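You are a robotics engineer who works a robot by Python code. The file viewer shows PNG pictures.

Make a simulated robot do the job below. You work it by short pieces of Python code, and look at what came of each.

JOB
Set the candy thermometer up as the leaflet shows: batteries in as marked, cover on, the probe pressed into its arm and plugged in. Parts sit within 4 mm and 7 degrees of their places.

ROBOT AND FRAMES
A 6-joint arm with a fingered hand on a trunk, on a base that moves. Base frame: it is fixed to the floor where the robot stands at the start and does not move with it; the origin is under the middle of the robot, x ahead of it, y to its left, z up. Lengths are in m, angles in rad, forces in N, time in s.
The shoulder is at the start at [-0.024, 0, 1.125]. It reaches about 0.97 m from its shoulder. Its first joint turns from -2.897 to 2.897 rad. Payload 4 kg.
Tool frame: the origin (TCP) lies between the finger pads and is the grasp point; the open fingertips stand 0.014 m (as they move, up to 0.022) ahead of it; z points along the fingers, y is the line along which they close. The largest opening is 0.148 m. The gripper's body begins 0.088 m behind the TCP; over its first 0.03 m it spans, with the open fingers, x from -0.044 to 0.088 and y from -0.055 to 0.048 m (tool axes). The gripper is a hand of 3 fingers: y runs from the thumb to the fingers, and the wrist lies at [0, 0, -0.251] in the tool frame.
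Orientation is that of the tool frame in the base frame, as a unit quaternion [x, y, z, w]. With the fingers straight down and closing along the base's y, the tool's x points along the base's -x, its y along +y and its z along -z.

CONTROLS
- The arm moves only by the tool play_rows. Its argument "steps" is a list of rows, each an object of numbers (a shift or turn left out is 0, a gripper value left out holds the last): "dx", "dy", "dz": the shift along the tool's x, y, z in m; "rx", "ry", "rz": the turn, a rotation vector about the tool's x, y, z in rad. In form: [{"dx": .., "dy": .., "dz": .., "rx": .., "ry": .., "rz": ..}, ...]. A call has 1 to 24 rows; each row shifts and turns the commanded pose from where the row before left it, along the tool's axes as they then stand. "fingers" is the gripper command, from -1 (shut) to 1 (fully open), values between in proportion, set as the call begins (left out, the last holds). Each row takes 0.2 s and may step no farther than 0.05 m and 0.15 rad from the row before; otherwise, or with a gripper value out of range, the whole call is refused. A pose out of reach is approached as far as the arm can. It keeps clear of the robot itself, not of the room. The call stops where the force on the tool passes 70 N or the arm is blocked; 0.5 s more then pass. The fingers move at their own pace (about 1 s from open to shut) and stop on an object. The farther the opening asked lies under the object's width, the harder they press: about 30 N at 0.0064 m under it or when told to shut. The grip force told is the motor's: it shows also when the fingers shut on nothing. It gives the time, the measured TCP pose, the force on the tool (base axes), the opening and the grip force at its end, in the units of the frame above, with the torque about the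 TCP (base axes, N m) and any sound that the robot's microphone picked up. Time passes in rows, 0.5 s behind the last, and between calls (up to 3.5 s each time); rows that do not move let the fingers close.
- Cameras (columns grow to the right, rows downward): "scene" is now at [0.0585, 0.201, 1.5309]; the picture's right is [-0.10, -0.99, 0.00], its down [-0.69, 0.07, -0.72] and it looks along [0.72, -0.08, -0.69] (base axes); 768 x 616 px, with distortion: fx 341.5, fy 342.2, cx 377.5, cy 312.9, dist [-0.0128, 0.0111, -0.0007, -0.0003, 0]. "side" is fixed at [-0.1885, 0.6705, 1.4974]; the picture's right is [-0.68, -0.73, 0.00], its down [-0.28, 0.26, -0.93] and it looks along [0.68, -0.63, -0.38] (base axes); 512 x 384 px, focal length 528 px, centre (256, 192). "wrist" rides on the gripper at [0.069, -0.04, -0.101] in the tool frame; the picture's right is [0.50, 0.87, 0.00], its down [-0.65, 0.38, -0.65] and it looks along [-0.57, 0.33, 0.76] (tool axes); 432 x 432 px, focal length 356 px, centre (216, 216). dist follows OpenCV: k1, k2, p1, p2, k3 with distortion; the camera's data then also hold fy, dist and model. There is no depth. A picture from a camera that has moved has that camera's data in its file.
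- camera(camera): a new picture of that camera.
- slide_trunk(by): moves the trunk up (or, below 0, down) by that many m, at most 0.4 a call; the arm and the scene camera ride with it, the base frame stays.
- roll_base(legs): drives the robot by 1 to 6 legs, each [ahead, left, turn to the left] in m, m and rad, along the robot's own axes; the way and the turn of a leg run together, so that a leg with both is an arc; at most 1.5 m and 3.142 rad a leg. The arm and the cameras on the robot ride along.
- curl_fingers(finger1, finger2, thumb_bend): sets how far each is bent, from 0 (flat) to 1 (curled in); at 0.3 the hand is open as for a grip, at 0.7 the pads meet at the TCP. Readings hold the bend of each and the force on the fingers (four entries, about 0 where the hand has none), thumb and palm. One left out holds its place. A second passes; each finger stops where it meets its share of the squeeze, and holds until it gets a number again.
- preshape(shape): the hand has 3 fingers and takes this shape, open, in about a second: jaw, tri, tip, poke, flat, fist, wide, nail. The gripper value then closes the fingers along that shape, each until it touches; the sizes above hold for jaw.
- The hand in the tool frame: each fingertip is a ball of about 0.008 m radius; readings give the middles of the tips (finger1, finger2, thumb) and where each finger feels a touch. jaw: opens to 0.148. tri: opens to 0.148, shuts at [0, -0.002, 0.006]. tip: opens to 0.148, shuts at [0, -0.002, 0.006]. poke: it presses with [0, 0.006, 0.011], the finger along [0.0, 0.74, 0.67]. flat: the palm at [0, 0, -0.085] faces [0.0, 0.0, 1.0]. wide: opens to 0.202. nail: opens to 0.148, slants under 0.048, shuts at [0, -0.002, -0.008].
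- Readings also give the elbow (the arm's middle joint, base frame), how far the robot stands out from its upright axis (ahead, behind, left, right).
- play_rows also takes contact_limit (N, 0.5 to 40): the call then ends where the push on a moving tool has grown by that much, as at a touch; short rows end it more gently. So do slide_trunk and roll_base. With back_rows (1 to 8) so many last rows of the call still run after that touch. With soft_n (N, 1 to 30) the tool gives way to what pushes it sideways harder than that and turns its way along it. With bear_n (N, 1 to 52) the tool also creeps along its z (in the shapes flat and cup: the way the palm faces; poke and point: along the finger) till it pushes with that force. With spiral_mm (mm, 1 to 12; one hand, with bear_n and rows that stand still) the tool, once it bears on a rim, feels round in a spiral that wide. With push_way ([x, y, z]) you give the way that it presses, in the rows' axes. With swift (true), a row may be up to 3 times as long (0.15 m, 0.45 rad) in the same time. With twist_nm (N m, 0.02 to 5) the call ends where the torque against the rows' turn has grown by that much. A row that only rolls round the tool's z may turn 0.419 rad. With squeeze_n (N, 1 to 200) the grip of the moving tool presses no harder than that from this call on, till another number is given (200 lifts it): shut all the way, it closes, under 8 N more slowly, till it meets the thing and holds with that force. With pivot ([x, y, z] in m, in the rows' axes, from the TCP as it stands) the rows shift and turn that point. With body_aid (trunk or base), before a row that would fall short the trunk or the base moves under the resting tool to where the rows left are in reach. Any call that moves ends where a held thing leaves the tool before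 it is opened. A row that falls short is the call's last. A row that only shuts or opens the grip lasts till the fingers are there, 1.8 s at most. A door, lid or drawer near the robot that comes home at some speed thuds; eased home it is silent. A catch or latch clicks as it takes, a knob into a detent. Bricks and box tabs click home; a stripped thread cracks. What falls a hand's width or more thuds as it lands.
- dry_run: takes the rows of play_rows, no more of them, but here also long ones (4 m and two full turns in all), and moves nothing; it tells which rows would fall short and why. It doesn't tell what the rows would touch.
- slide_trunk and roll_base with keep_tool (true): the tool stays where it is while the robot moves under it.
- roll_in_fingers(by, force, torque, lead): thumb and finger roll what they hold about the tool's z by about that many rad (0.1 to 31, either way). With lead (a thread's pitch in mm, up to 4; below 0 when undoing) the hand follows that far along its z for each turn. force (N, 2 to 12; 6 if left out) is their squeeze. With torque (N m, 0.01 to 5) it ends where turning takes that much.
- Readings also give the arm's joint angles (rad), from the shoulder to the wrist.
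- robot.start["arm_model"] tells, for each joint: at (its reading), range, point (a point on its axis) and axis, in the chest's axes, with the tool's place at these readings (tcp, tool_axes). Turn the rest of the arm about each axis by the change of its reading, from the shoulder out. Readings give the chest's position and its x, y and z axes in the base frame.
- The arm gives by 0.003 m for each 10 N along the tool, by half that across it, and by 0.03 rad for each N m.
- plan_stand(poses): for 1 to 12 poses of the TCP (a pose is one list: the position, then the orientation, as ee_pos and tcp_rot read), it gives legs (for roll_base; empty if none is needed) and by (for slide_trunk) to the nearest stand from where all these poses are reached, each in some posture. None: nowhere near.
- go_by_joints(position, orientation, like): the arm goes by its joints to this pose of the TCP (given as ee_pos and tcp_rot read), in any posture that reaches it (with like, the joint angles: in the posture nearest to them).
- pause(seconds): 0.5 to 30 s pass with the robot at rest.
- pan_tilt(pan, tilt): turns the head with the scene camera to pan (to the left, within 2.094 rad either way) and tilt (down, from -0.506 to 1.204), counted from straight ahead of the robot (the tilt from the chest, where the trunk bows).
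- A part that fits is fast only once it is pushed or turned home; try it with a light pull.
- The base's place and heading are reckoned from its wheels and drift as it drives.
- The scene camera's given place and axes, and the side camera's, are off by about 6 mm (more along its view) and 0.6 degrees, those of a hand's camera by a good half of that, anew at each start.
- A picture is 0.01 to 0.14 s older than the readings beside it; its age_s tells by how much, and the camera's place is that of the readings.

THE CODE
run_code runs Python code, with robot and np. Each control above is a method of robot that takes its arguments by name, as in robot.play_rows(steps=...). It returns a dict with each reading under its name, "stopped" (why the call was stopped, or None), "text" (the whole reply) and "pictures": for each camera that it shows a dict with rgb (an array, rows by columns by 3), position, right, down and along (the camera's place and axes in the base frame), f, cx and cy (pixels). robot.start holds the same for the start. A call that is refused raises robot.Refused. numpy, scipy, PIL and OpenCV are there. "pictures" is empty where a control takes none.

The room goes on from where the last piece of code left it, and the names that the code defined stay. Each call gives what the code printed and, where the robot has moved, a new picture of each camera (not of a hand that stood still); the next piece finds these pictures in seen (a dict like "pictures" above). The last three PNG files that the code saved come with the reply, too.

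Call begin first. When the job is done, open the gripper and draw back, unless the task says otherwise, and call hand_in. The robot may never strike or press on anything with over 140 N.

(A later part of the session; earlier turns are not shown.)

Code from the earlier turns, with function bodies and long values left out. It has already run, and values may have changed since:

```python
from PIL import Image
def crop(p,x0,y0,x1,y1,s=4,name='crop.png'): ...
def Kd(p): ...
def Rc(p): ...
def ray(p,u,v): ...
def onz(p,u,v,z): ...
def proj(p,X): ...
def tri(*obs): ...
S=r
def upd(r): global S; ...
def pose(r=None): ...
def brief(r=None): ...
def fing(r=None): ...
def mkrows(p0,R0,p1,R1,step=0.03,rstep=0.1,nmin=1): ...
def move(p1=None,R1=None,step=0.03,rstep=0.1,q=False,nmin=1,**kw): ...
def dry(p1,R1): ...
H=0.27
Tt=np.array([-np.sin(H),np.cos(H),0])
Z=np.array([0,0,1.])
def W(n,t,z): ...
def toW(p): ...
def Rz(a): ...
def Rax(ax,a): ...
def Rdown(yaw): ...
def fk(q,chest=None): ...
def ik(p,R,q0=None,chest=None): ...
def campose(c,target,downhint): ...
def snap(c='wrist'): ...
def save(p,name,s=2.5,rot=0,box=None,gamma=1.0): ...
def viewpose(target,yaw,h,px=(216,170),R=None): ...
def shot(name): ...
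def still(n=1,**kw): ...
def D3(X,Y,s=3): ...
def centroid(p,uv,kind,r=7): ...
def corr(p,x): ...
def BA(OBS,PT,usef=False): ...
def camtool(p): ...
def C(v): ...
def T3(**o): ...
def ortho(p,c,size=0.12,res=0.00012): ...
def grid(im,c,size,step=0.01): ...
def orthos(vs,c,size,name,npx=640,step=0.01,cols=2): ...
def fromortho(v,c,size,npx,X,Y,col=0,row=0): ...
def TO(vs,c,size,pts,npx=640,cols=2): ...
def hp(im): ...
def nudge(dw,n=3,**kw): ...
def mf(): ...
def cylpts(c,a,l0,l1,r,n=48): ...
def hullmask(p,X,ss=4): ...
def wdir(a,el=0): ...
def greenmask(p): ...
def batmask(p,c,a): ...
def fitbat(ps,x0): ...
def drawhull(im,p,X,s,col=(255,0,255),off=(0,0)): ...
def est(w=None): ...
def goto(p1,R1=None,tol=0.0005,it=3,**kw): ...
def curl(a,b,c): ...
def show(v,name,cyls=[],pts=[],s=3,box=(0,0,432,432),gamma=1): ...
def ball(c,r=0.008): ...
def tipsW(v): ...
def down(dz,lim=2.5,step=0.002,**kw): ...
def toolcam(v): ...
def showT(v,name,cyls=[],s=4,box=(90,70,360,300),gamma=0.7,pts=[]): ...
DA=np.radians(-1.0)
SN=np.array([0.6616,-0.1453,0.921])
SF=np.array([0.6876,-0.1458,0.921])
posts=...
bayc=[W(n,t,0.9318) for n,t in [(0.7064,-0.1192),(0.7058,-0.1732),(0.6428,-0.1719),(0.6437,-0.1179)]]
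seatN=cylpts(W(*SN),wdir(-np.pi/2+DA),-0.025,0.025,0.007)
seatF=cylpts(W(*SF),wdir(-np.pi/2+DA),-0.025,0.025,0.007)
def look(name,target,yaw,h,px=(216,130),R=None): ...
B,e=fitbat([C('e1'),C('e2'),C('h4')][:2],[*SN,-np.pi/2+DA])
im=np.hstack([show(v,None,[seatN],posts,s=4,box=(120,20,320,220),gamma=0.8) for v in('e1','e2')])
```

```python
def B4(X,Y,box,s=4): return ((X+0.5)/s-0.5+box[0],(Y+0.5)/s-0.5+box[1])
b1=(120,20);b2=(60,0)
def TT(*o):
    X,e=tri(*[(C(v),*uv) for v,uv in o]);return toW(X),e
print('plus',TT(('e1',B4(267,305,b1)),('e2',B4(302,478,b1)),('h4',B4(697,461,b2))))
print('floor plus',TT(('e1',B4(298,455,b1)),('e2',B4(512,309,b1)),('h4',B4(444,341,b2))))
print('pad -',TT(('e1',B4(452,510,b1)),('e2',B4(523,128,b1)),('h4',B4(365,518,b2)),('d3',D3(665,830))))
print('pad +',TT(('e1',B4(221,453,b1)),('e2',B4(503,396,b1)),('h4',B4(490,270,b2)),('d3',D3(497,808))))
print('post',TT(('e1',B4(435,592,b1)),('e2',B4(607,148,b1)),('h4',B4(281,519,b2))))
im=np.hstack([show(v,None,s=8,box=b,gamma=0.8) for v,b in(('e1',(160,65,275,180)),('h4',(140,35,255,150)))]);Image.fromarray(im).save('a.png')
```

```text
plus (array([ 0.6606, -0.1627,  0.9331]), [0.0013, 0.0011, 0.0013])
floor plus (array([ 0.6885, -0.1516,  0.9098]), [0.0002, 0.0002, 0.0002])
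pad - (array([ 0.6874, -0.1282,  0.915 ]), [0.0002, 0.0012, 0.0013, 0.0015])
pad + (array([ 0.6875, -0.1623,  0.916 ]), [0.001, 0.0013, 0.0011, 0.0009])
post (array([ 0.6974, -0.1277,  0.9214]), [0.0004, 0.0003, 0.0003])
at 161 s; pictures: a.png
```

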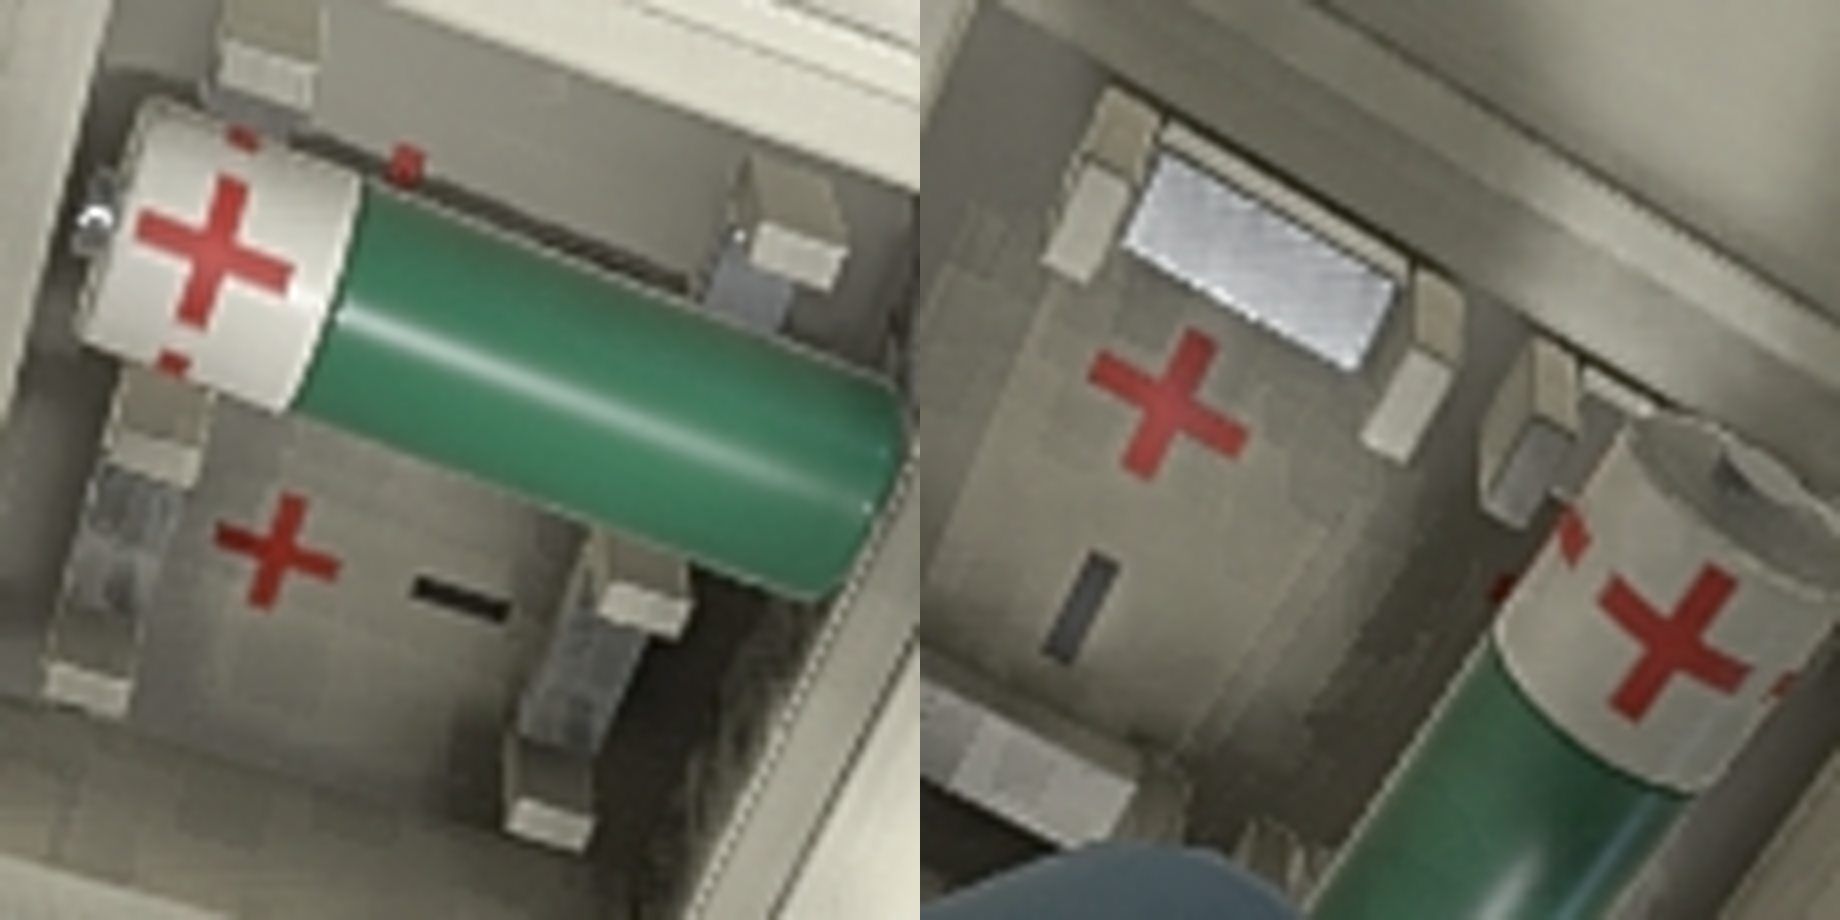

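```python
still(4,fingers=-1,squeeze_n=25)
R2=Rdown(H-np.pi/2+DA)
goto(W(0.6618+0.001,-0.145,0.962),R2,step=0.012)
down(0.022,step=0.001,lim=2.5);fing();print(S.get('touch'))
def extra(): return [l for l in S['text'].split('\n') if not any(l.startswith(k) for k in ['time','ee_pos','tcp_rot','ft_force','moment','gripper_width','grip_force','shape','bend','finger forces','fingertips','joint','elbow','trunk travel','robot x','stands out','chest','head pan','mean force','touch'])]
def press(n,d=0.001,fmax=25):
    for i in range(n):
        nudge([0,0,-d],2);print(i,toW(est()[0]),mf(),S['moment'],[t[2] for t in S['fingertips']],extra())
        if mf()[2]>fmax: break
press(8,fmax=14)
shot('h5');show('h5','a.png',[np.array(bayc),seatN],posts,s=4,box=(60,0,380,300),gamma=0.8);
```

```text
at [ 0.663  -0.1442  0.961 ] err mm [-0.2 -0.8  1. ] rot 0.0037 F [0.3, 0.2, -0.4]
down -> [ 0.663  -0.145   0.9491] F [-0.01  0.06 -0.08] M [0.01, -0.01, -0.01] stop stopped in row 16: the force on the tool changed by as much  []
bend [0.71, 0.71, 0.71] ff [0.0, 0.0, 0.0, 0.0, 0.0, 0.0] tips [[0.0052, 0.0023, 0.0058], [-0.0056, 0.0019, 0.006], [0.0004, -0.0065, 0.0044]]
None
0 [ 0.6632 -0.145   0.949 ] [-0.06  0.16  2.82] [0.01, 0.01, 0.02] [0.0058, 0.006, 0.0044] []
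1 [ 0.6629 -0.145   0.9486] [0.2  0.03 4.32] [-0.01, 0.01, 0.01] [0.0058, 0.006, 0.0044] []
2 [ 0.6639 -0.1458  0.9474] [ 0.11 -1.84  5.96] [-0.01, -0.01, 0.01] [0.0058, 0.006, 0.0048] []
3 [ 0.6634 -0.1451  0.9461] [-0.5  -0.49  5.11] [0.02, 0.0, 0.02] [0.0058, 0.006, 0.0059] []
4 [ 0.6633 -0.1453  0.9448] [ 0.12 -0.02  4.86] [0.0, -0.03, 0.05] [0.0058, 0.006, 0.0059] []
5 [ 0.6632 -0.1448  0.944 ] [ 0.25 -0.41  5.17] [-0.03, 0.02, -0.01] [0.0058, 0.006, 0.0059] ['heard: snap']
6 [ 0.6633 -0.1446  0.9432] [-0.05 -0.11  5.07] [0.01, -0.03, 0.04] [0.0058, 0.006, 0.0059] []
7 [ 0.6633 -0.1446  0.943 ] [0.13 0.26 7.08] [-0.04, -0.04, -0.02] [0.0058, 0.006, 0.0045] []
at 184 s; pictures: scene, wrist, side, a.png
```

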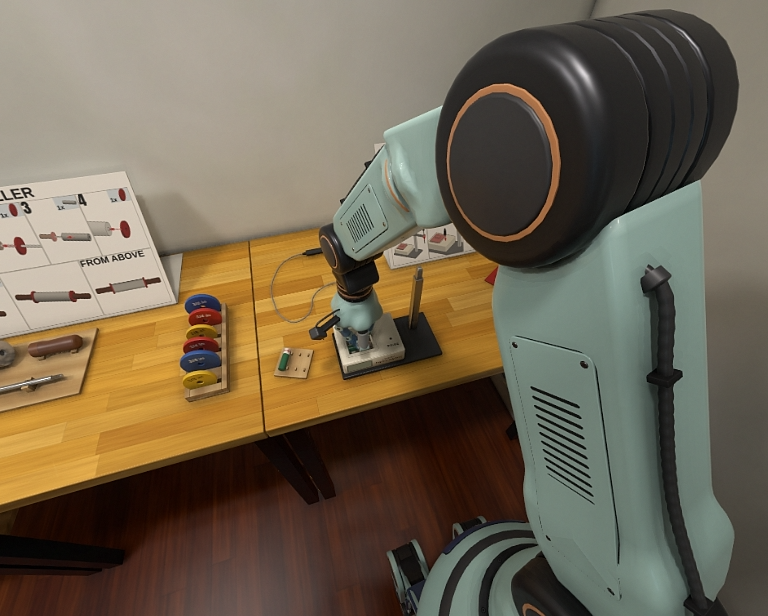

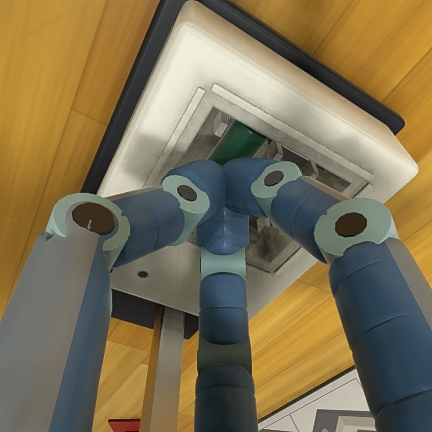

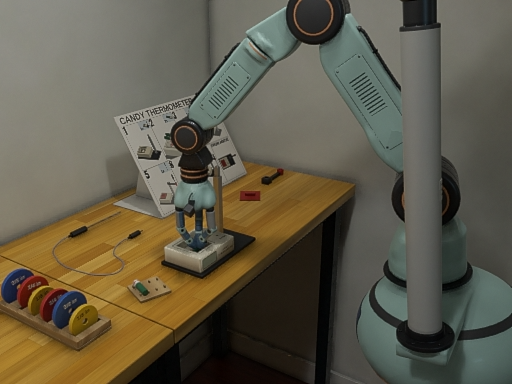

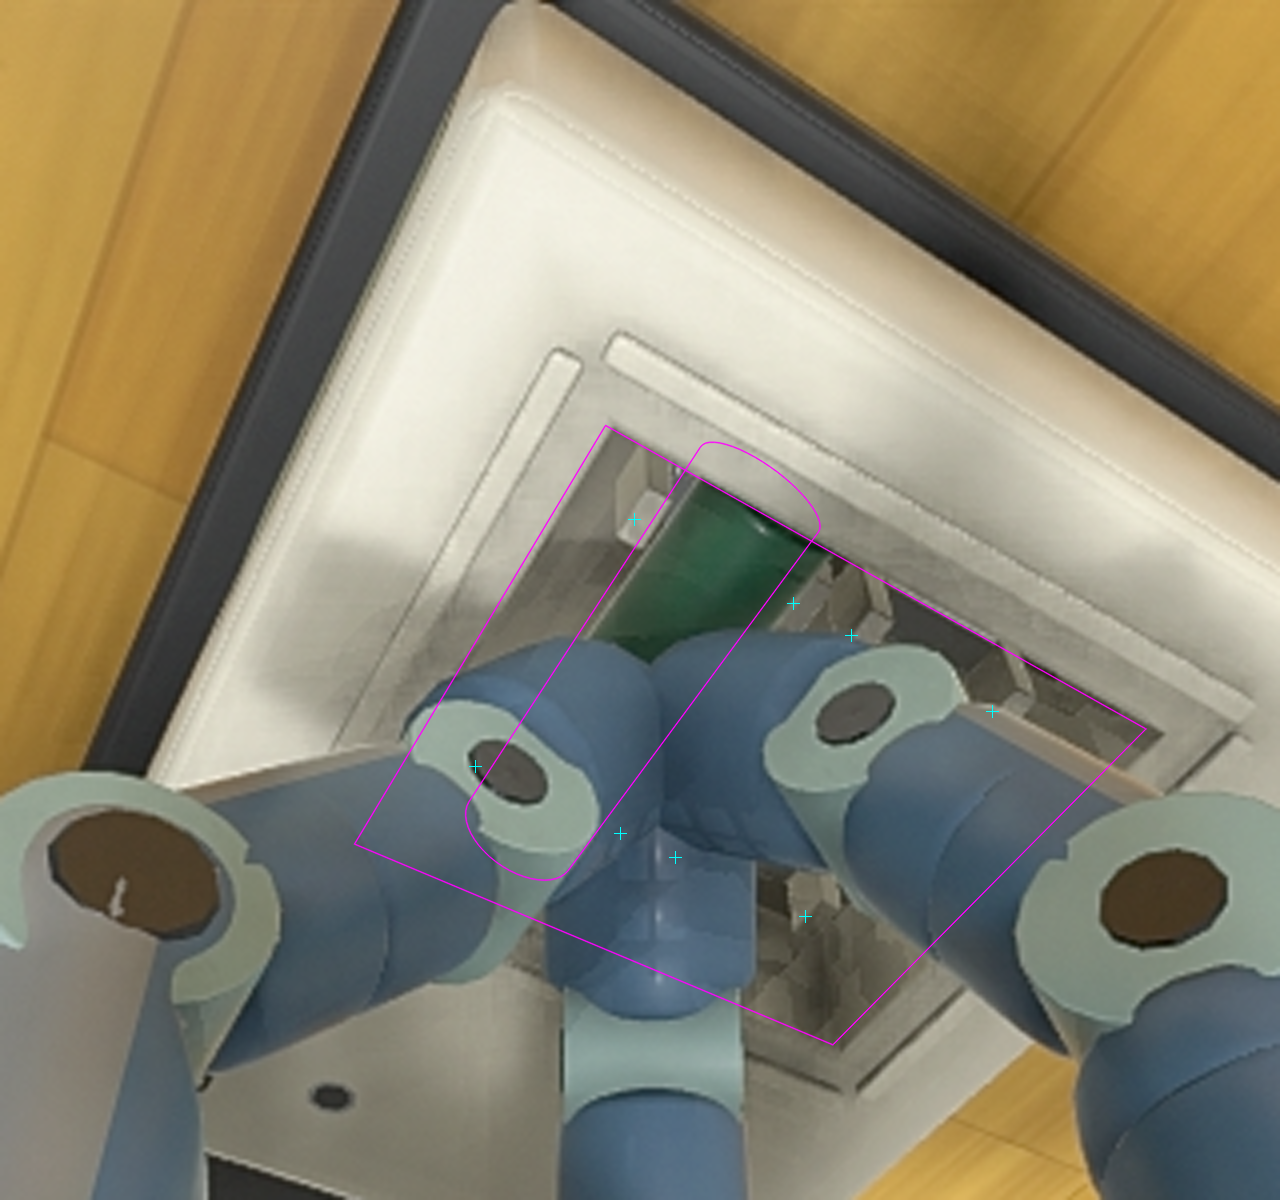

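```python
press(4,fmax=13)
down(-0.045,lim=20,step=0.005)
move(W(0.68,-0.09,1.0),step=0.02,q=True)
upd(robot.preshape(shape='tip'))
look('b5',(0.693,0.008,0.895),H-0.52-1.5,0.19)
look('b6',(0.693,0.008,0.895),H-0.52,0.19)
BL,e=fitbat([C('b5'),C('b6')],[0.694,0.011,0.898,np.radians(-23.5)]);print(BL,np.degrees(BL[3]),e)
im=np.hstack([show(v,None,[cylpts(W(*BL[:3]),wdir(BL[3]),-0.025,0.025,0.007)],s=4,box=(120,20,320,220),gamma=0.8) for v in('b5','b6')]);Image.fromarray(im).save('a.png')
```

```text
0 [ 0.6633 -0.1447  0.943 ] [0.12 0.11 6.98] [-0.02, 0.02, 0.01] [0.0058, 0.006, 0.0045] []
1 [ 0.6635 -0.1445  0.9429] [-0.22  0.18  9.98] [-0.04, 0.0, 0.01] [0.0058, 0.006, 0.0045] []
2 [ 0.6631 -0.1454  0.9428] [ 0.3  -1.97 12.15] [-0.07, 0.02, 0.03] [0.0058, 0.006, 0.0045] []
3 [ 0.6636 -0.1455  0.9428] [ 1.27 -2.55 16.54] [-0.08, 0.04, -0.02] [0.0058, 0.006, 0.0045] []
down -> [ 0.6634 -0.1449  0.9822] F [ 0.35 -0.02  0.03] M [0.01, -0.03, 0.0] stop None []
[ 0.695   0.012   0.8945 -0.3894] -22.313536745493312 140.20983347593756
at 198 s; pictures: scene, wrist, side, a.png
```

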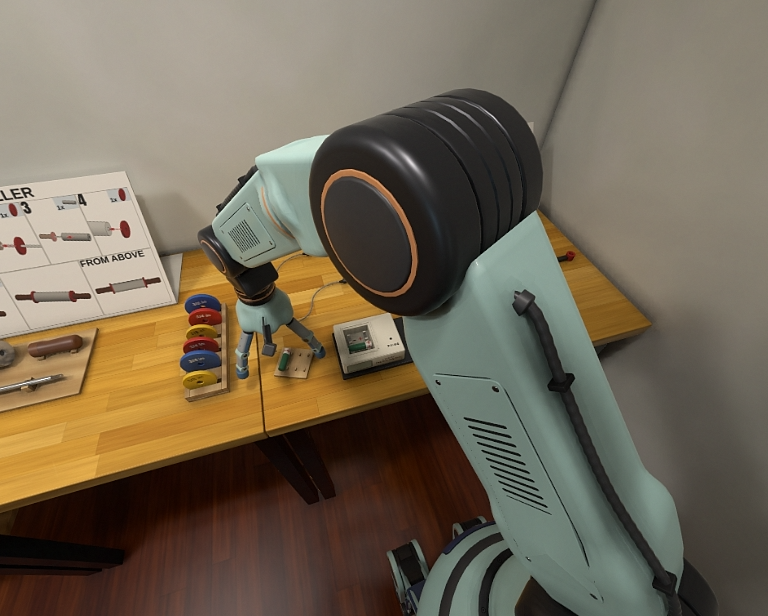

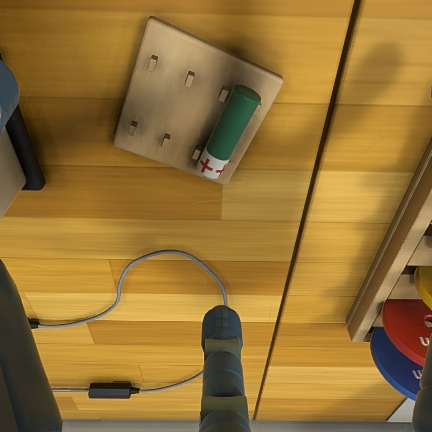

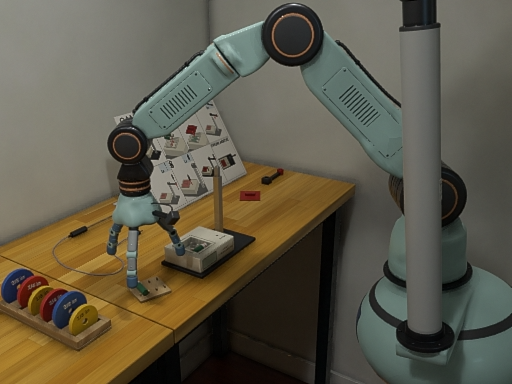

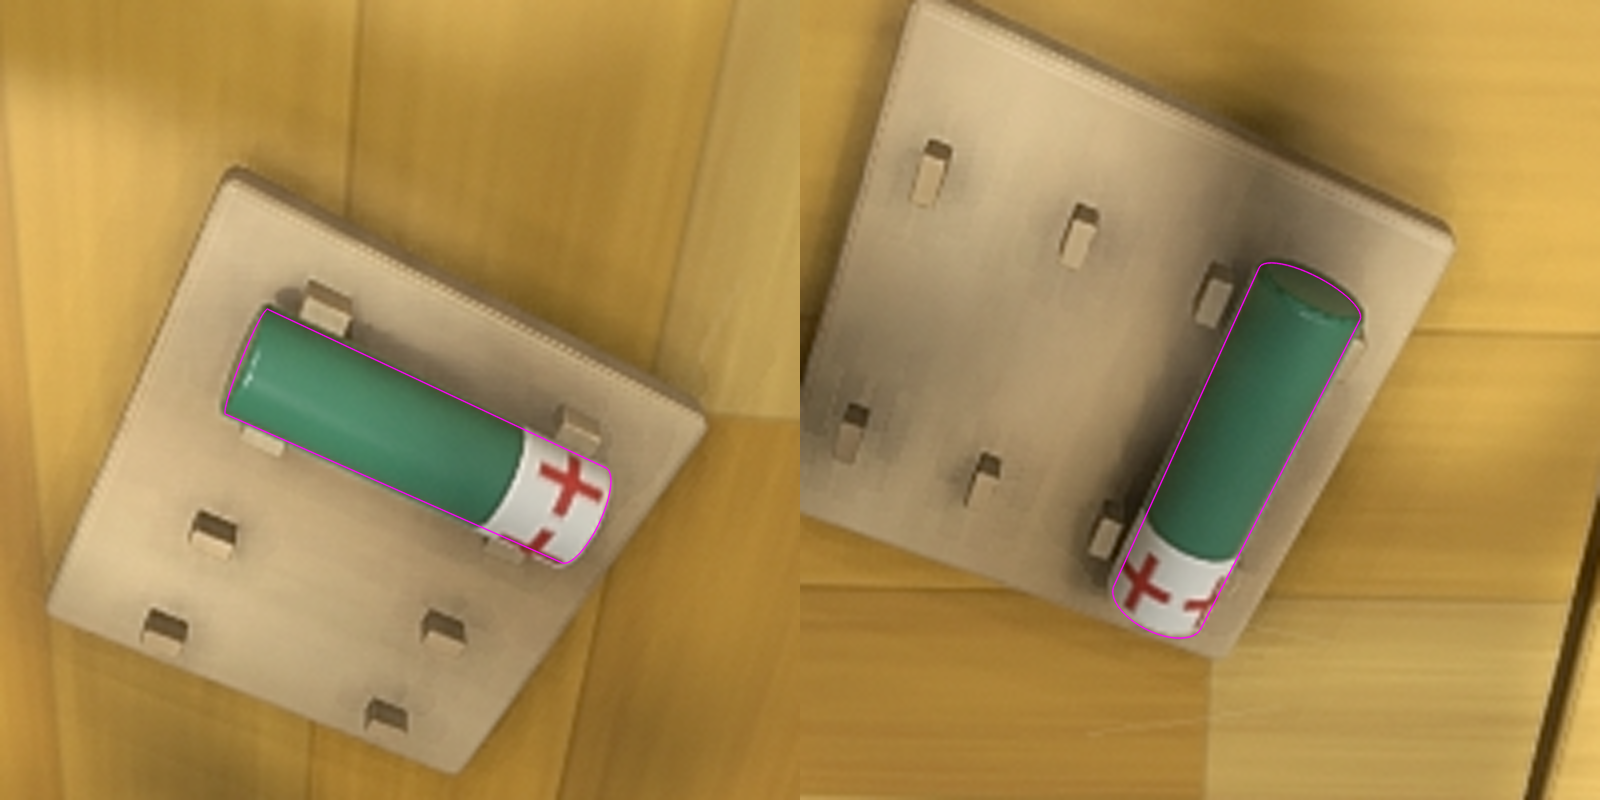

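```python
BL=np.array([0.6947,0.0115,0.8975,np.radians(-22.7)])
move(pose()[0]+0.01*Z,q=True)
still(4,fingers=-0.7,squeeze_n=8)
curl(0.668,0.668,0.59)
Rb=Rdown(H+BL[3])
pb=W(*BL[:3])-Rb@np.array([0.0,-0.009,0.0085])
goto(pb+0.022*Z,Rb,step=0.012)
down(est()[0][2]-pb[2]);fing();print(toW(pb))
shot('g5');show('g5','a.png',[cylpts(W(*BL[:3]),wdir(BL[3]),-0.025,0.025,0.007)]+[ball(t,0.0065) for t in tipsW('g5')],s=4,box=(60,0,380,300));
```

```text
bend [0.66, 0.66, 0.59] ff [0.1, 0.1, 0.0, 0.0, 0.0, 0.0] tips [[0.0121, 0.0085, 0.0065], [-0.0136, 0.0072, 0.0059], [0.0, -0.0283, 0.0058]]
w 0.023 g 0.0 [-0.2, -0.1, 0.2] None
at [0.6984 0.02   0.9282] err mm [-0.2 -0.2 -0.2] rot 0.006 F [0.4, 0.1, 0.9]
down -> [0.6985 0.0203 0.9053] F [0.   0.25 0.22] M [0.0, -0.02, -0.02] stop None []
bend [0.66, 0.66, 0.59] ff [0.0, 0.0, 0.1, 0.0, 0.0, 0.0] tips [[0.0121, 0.0085, 0.0065], [-0.0136, 0.0072, 0.0059], [0.0, -0.0283, 0.0058]]
[0.6982 0.0198 0.906 ]
at 208 s; pictures: scene, wrist, side, a.png
```

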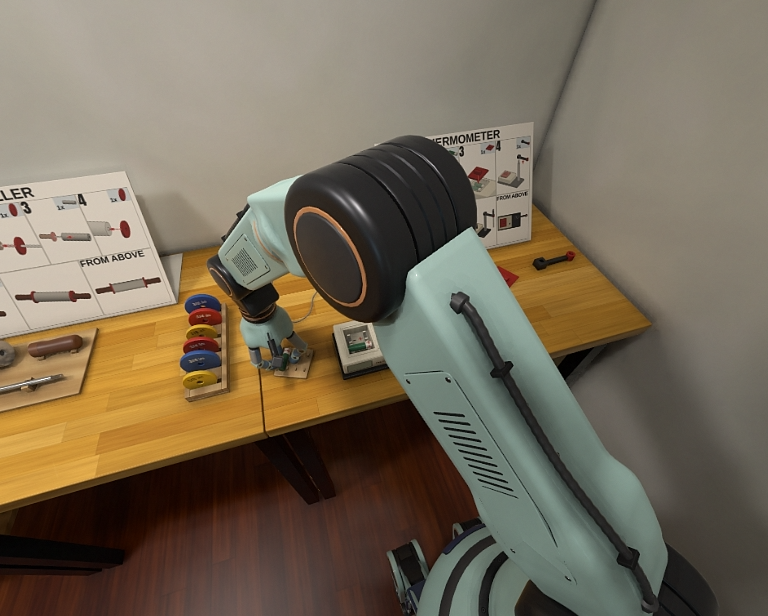

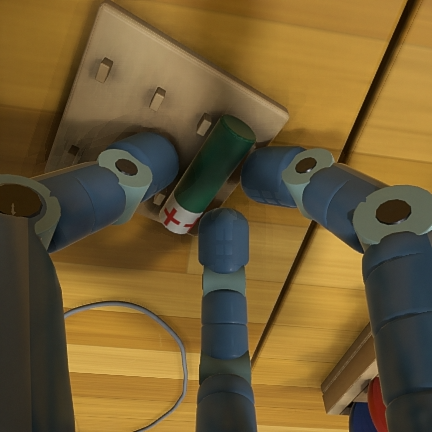

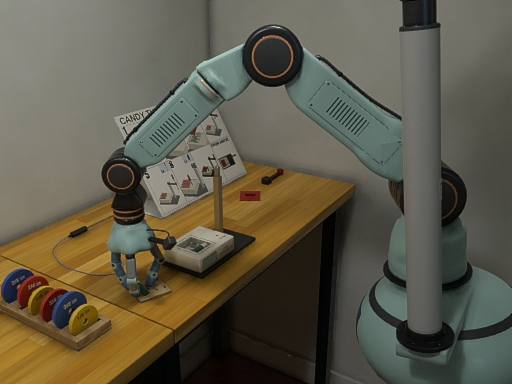

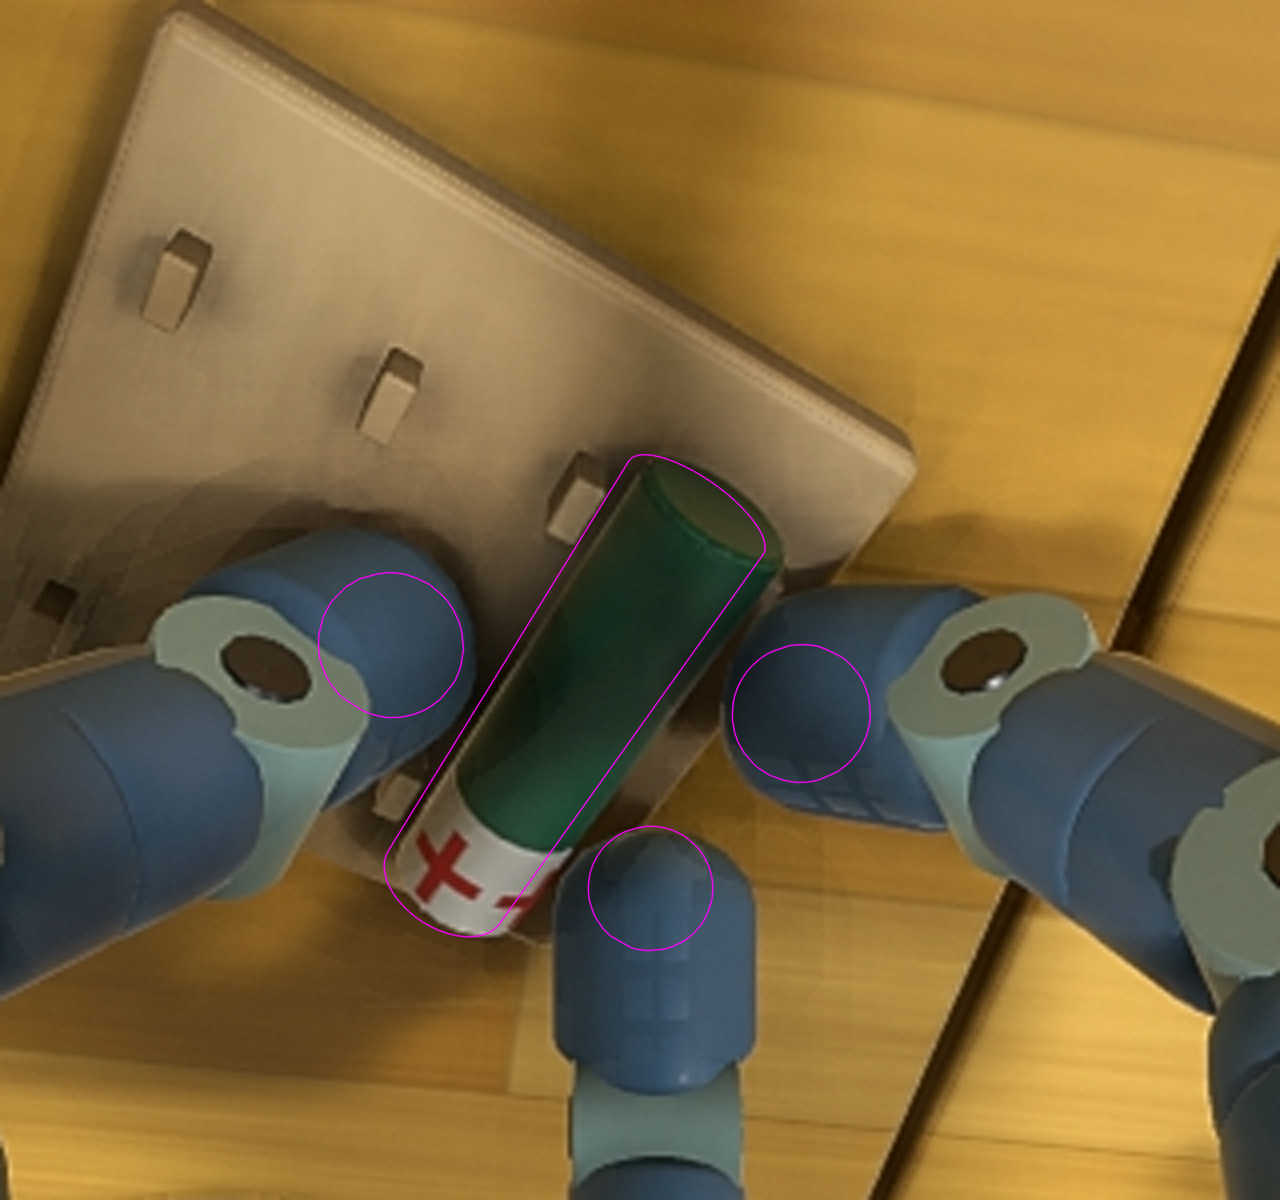

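```python
curl(0.695,0.695,0.67);still(4);fing();print(S.get('touch'),mf())
down(-0.02,lim=10,step=0.003);fing();print(S.get('touch'))
move(pose()[0]+0.05*Z,step=0.01);fing();print(S.get('touch'))
shot('g6')
showT('g6','a.png',[cylpts(np.array([-0.001,-0.0057,0.010]),np.array([1.,0,0]),-0.025,0.025,0.007)],s=5);
```

```text
bend [0.68, 0.68, 0.66] ff [2.4, 2.2, 0.0, 0.0, 5.0, 0.1] tips [[0.0089, 0.0066, 0.0056], [-0.0092, 0.0059, 0.0067], [0.0002, -0.0186, 0.0079]]
w 0.0123 g 5.0 [-0.3, -1.5, 1.4] None
bend [0.69, 0.69, 0.66] ff [4.2, 3.7, 0.0, 0.0, 8.3, 0.1] tips [[0.0094, 0.006, 0.006], [-0.009, 0.0062, 0.0055], [-0.0006, -0.0182, 0.0066]]
[[0.0091, 0.001, 0.0091], [-0.008, 0.0009, 0.0094], [0.0003, -0.0128, 0.0087]] [-0.15 -0.57  0.89]
down -> [0.6985 0.0204 0.9268] F [ 0.21 -0.05 -0.24] M [-0.04, 0.0, -0.01] stop None []
bend [0.69, 0.69, 0.66] ff [4.1, 3.6, 0.0, 0.1, 7.4, 0.0] tips [[0.0094, 0.006, 0.006], [-0.009, 0.0062, 0.0055], [-0.0006, -0.0182, 0.0066]]
[[0.01, 0.0009, 0.0089], [-0.0079, 0.0011, 0.0092], [-0.0003, -0.013, 0.009]]
t 214.6 p [0.666  0.2048 0.9744] z [-0.004  0.006 -1.   ] y [0.12  0.993 0.006] F [-0.2, -0.7, -0.3] M [0.01, -0.02, -0.01] w 0.011 g 7.1 stop None q [-0.517, 0.546, 0.0, 1.532, -0.075, 0.949, -0.62]
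    touch: [[0.0096, 0.0013, 0.0098], [-0.0088, 0.0, 0.0088], [0.0005, -0.0131, 0.0086]] | joints allow a turn about the tool's z of: [3.491, -2.269]
bend [0.69, 0.69, 0.66] ff [4.0, 3.5, 0.0, 0.0, 7.6, 0.0] tips [[0.0094, 0.006, 0.006], [-0.009, 0.0062, 0.0055], [-0.0006, -0.0182, 0.0066]]
[[0.0096, 0.0013, 0.0098], [-0.0088, 0.0, 0.0088], [0.0005, -0.0131, 0.0086]]
at 215 s; pictures: scene, wrist, side, a.png
```

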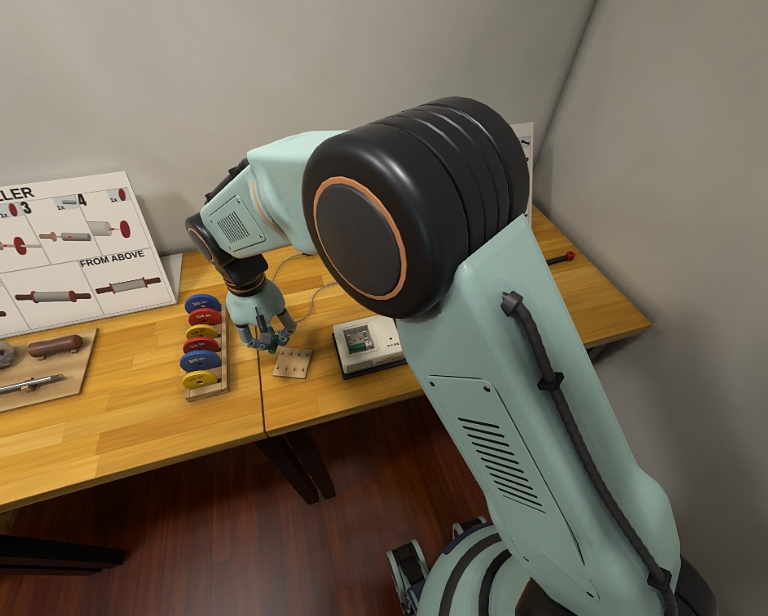

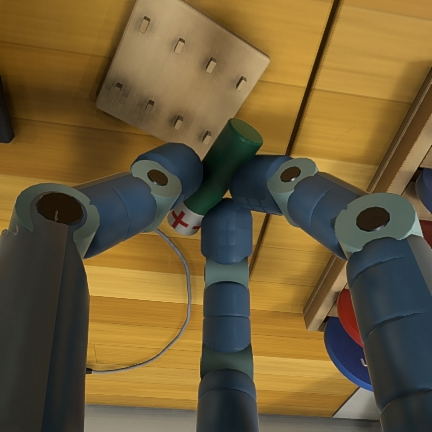

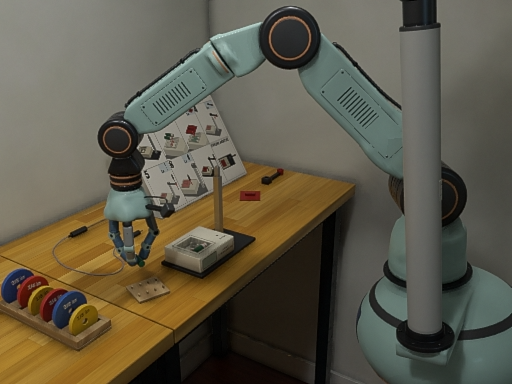

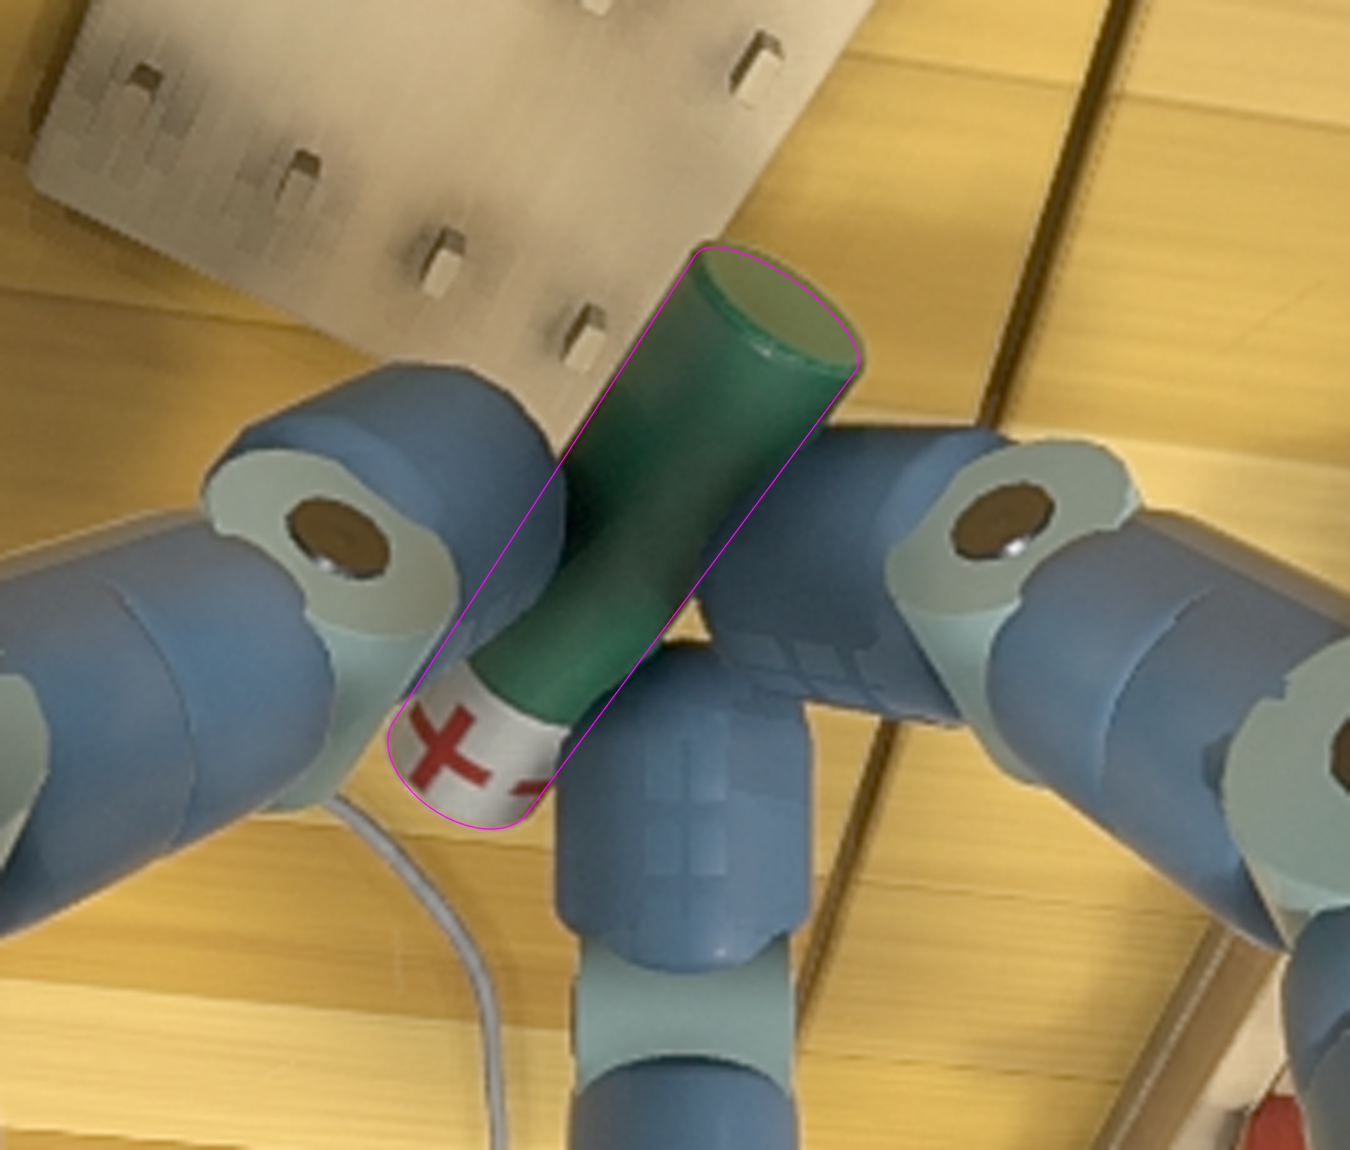

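```python
bt=np.array([-0.0008,-0.006,0.009])
R2=Rdown(H-np.pi/2+DA)
pt=W(*SF)-R2@bt
move(W(0.69,-0.05,0.99),R2,step=0.015,rstep=0.08,q=True)
move(np.r_[pt[:2],0.985],step=0.015,q=True)
goto(np.r_[pt[:2],0.954],R2,step=0.01)
shot('h6');fing()
show('h6','a.png',[np.array(bayc),seatF],posts,s=4,box=(60,0,380,300),gamma=0.8);
```

```text
at [ 0.6937 -0.1442  0.9533] err mm [-0.  -0.9  0.7] rot 0.0045 F [0.4, -1.2, -0.8]
bend [0.69, 0.69, 0.66] ff [4.0, 3.5, 0.0, 0.0, 7.4, 0.1] tips [[0.0079, 0.0068, 0.0058], [-0.009, 0.0062, 0.0055], [-0.0006, -0.0182, 0.0066]]
at 222 s; pictures: scene, wrist, side, a.png
```

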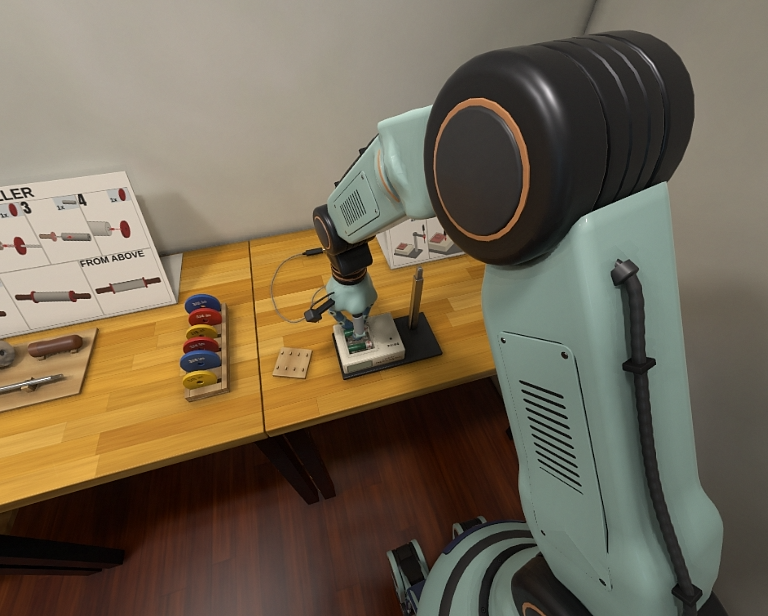

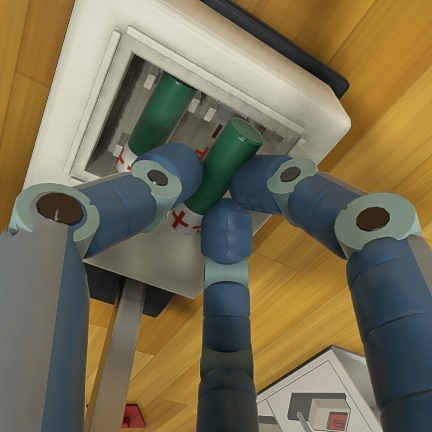

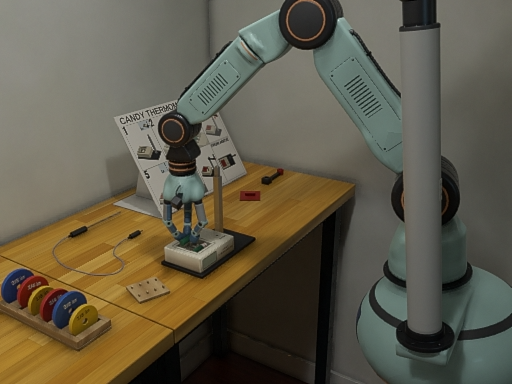

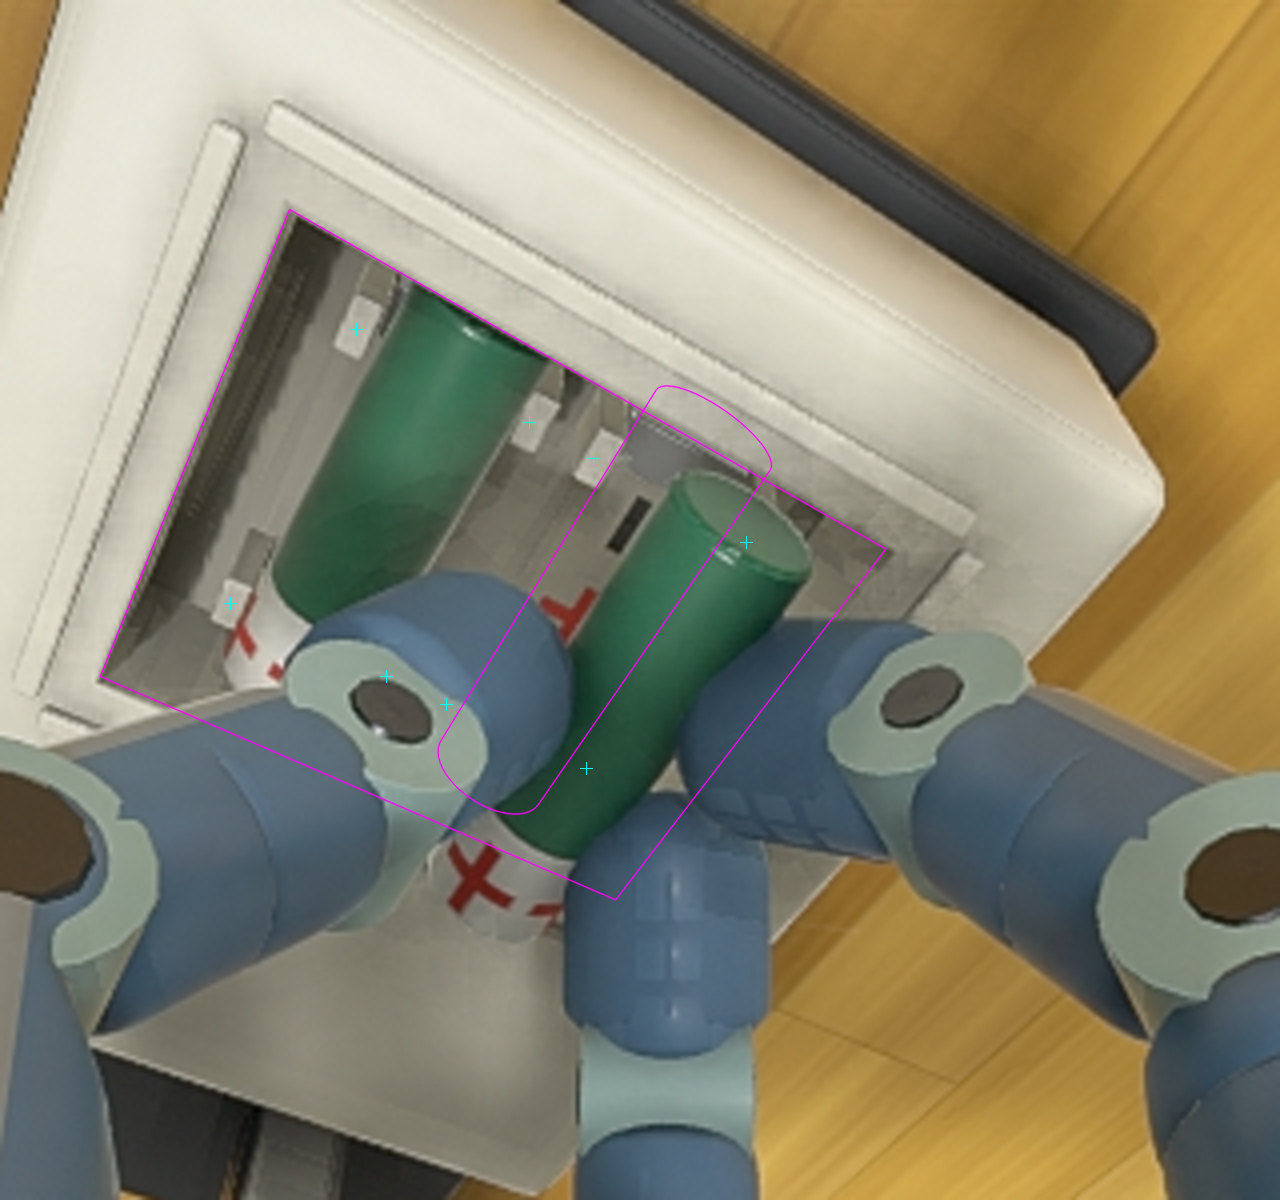

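```python
nudge(-0.0005*Tt,1)
down(0.018,step=0.001,lim=2.0);fing();print(S.get('touch'))
shot('h7');show('h7','a.png',[np.array(bayc),seatF],posts,s=4,box=(60,0,380,300),gamma=0.8);
```

```text
down -> [ 0.6927 -0.1444  0.9451] F [ 0.24 -1.06  0.4 ] M [0.01, -0.01, 0.03] stop stopped in row 10: the force on the tool changed by as much  []
bend [0.7, 0.68, 0.66] ff [3.2, 3.0, 0.0, 0.1, 6.2, 0.0] tips [[0.0068, 0.0057, 0.0047], [-0.0079, 0.005, 0.0069], [-0.0006, -0.0182, 0.0066]]
[[0.0079, -0.0006, 0.0073], [-0.0097, 0.0003, 0.0109], [-0.0003, -0.0133, 0.0097]]
at 226 s; pictures: scene, wrist, side, a.png
```

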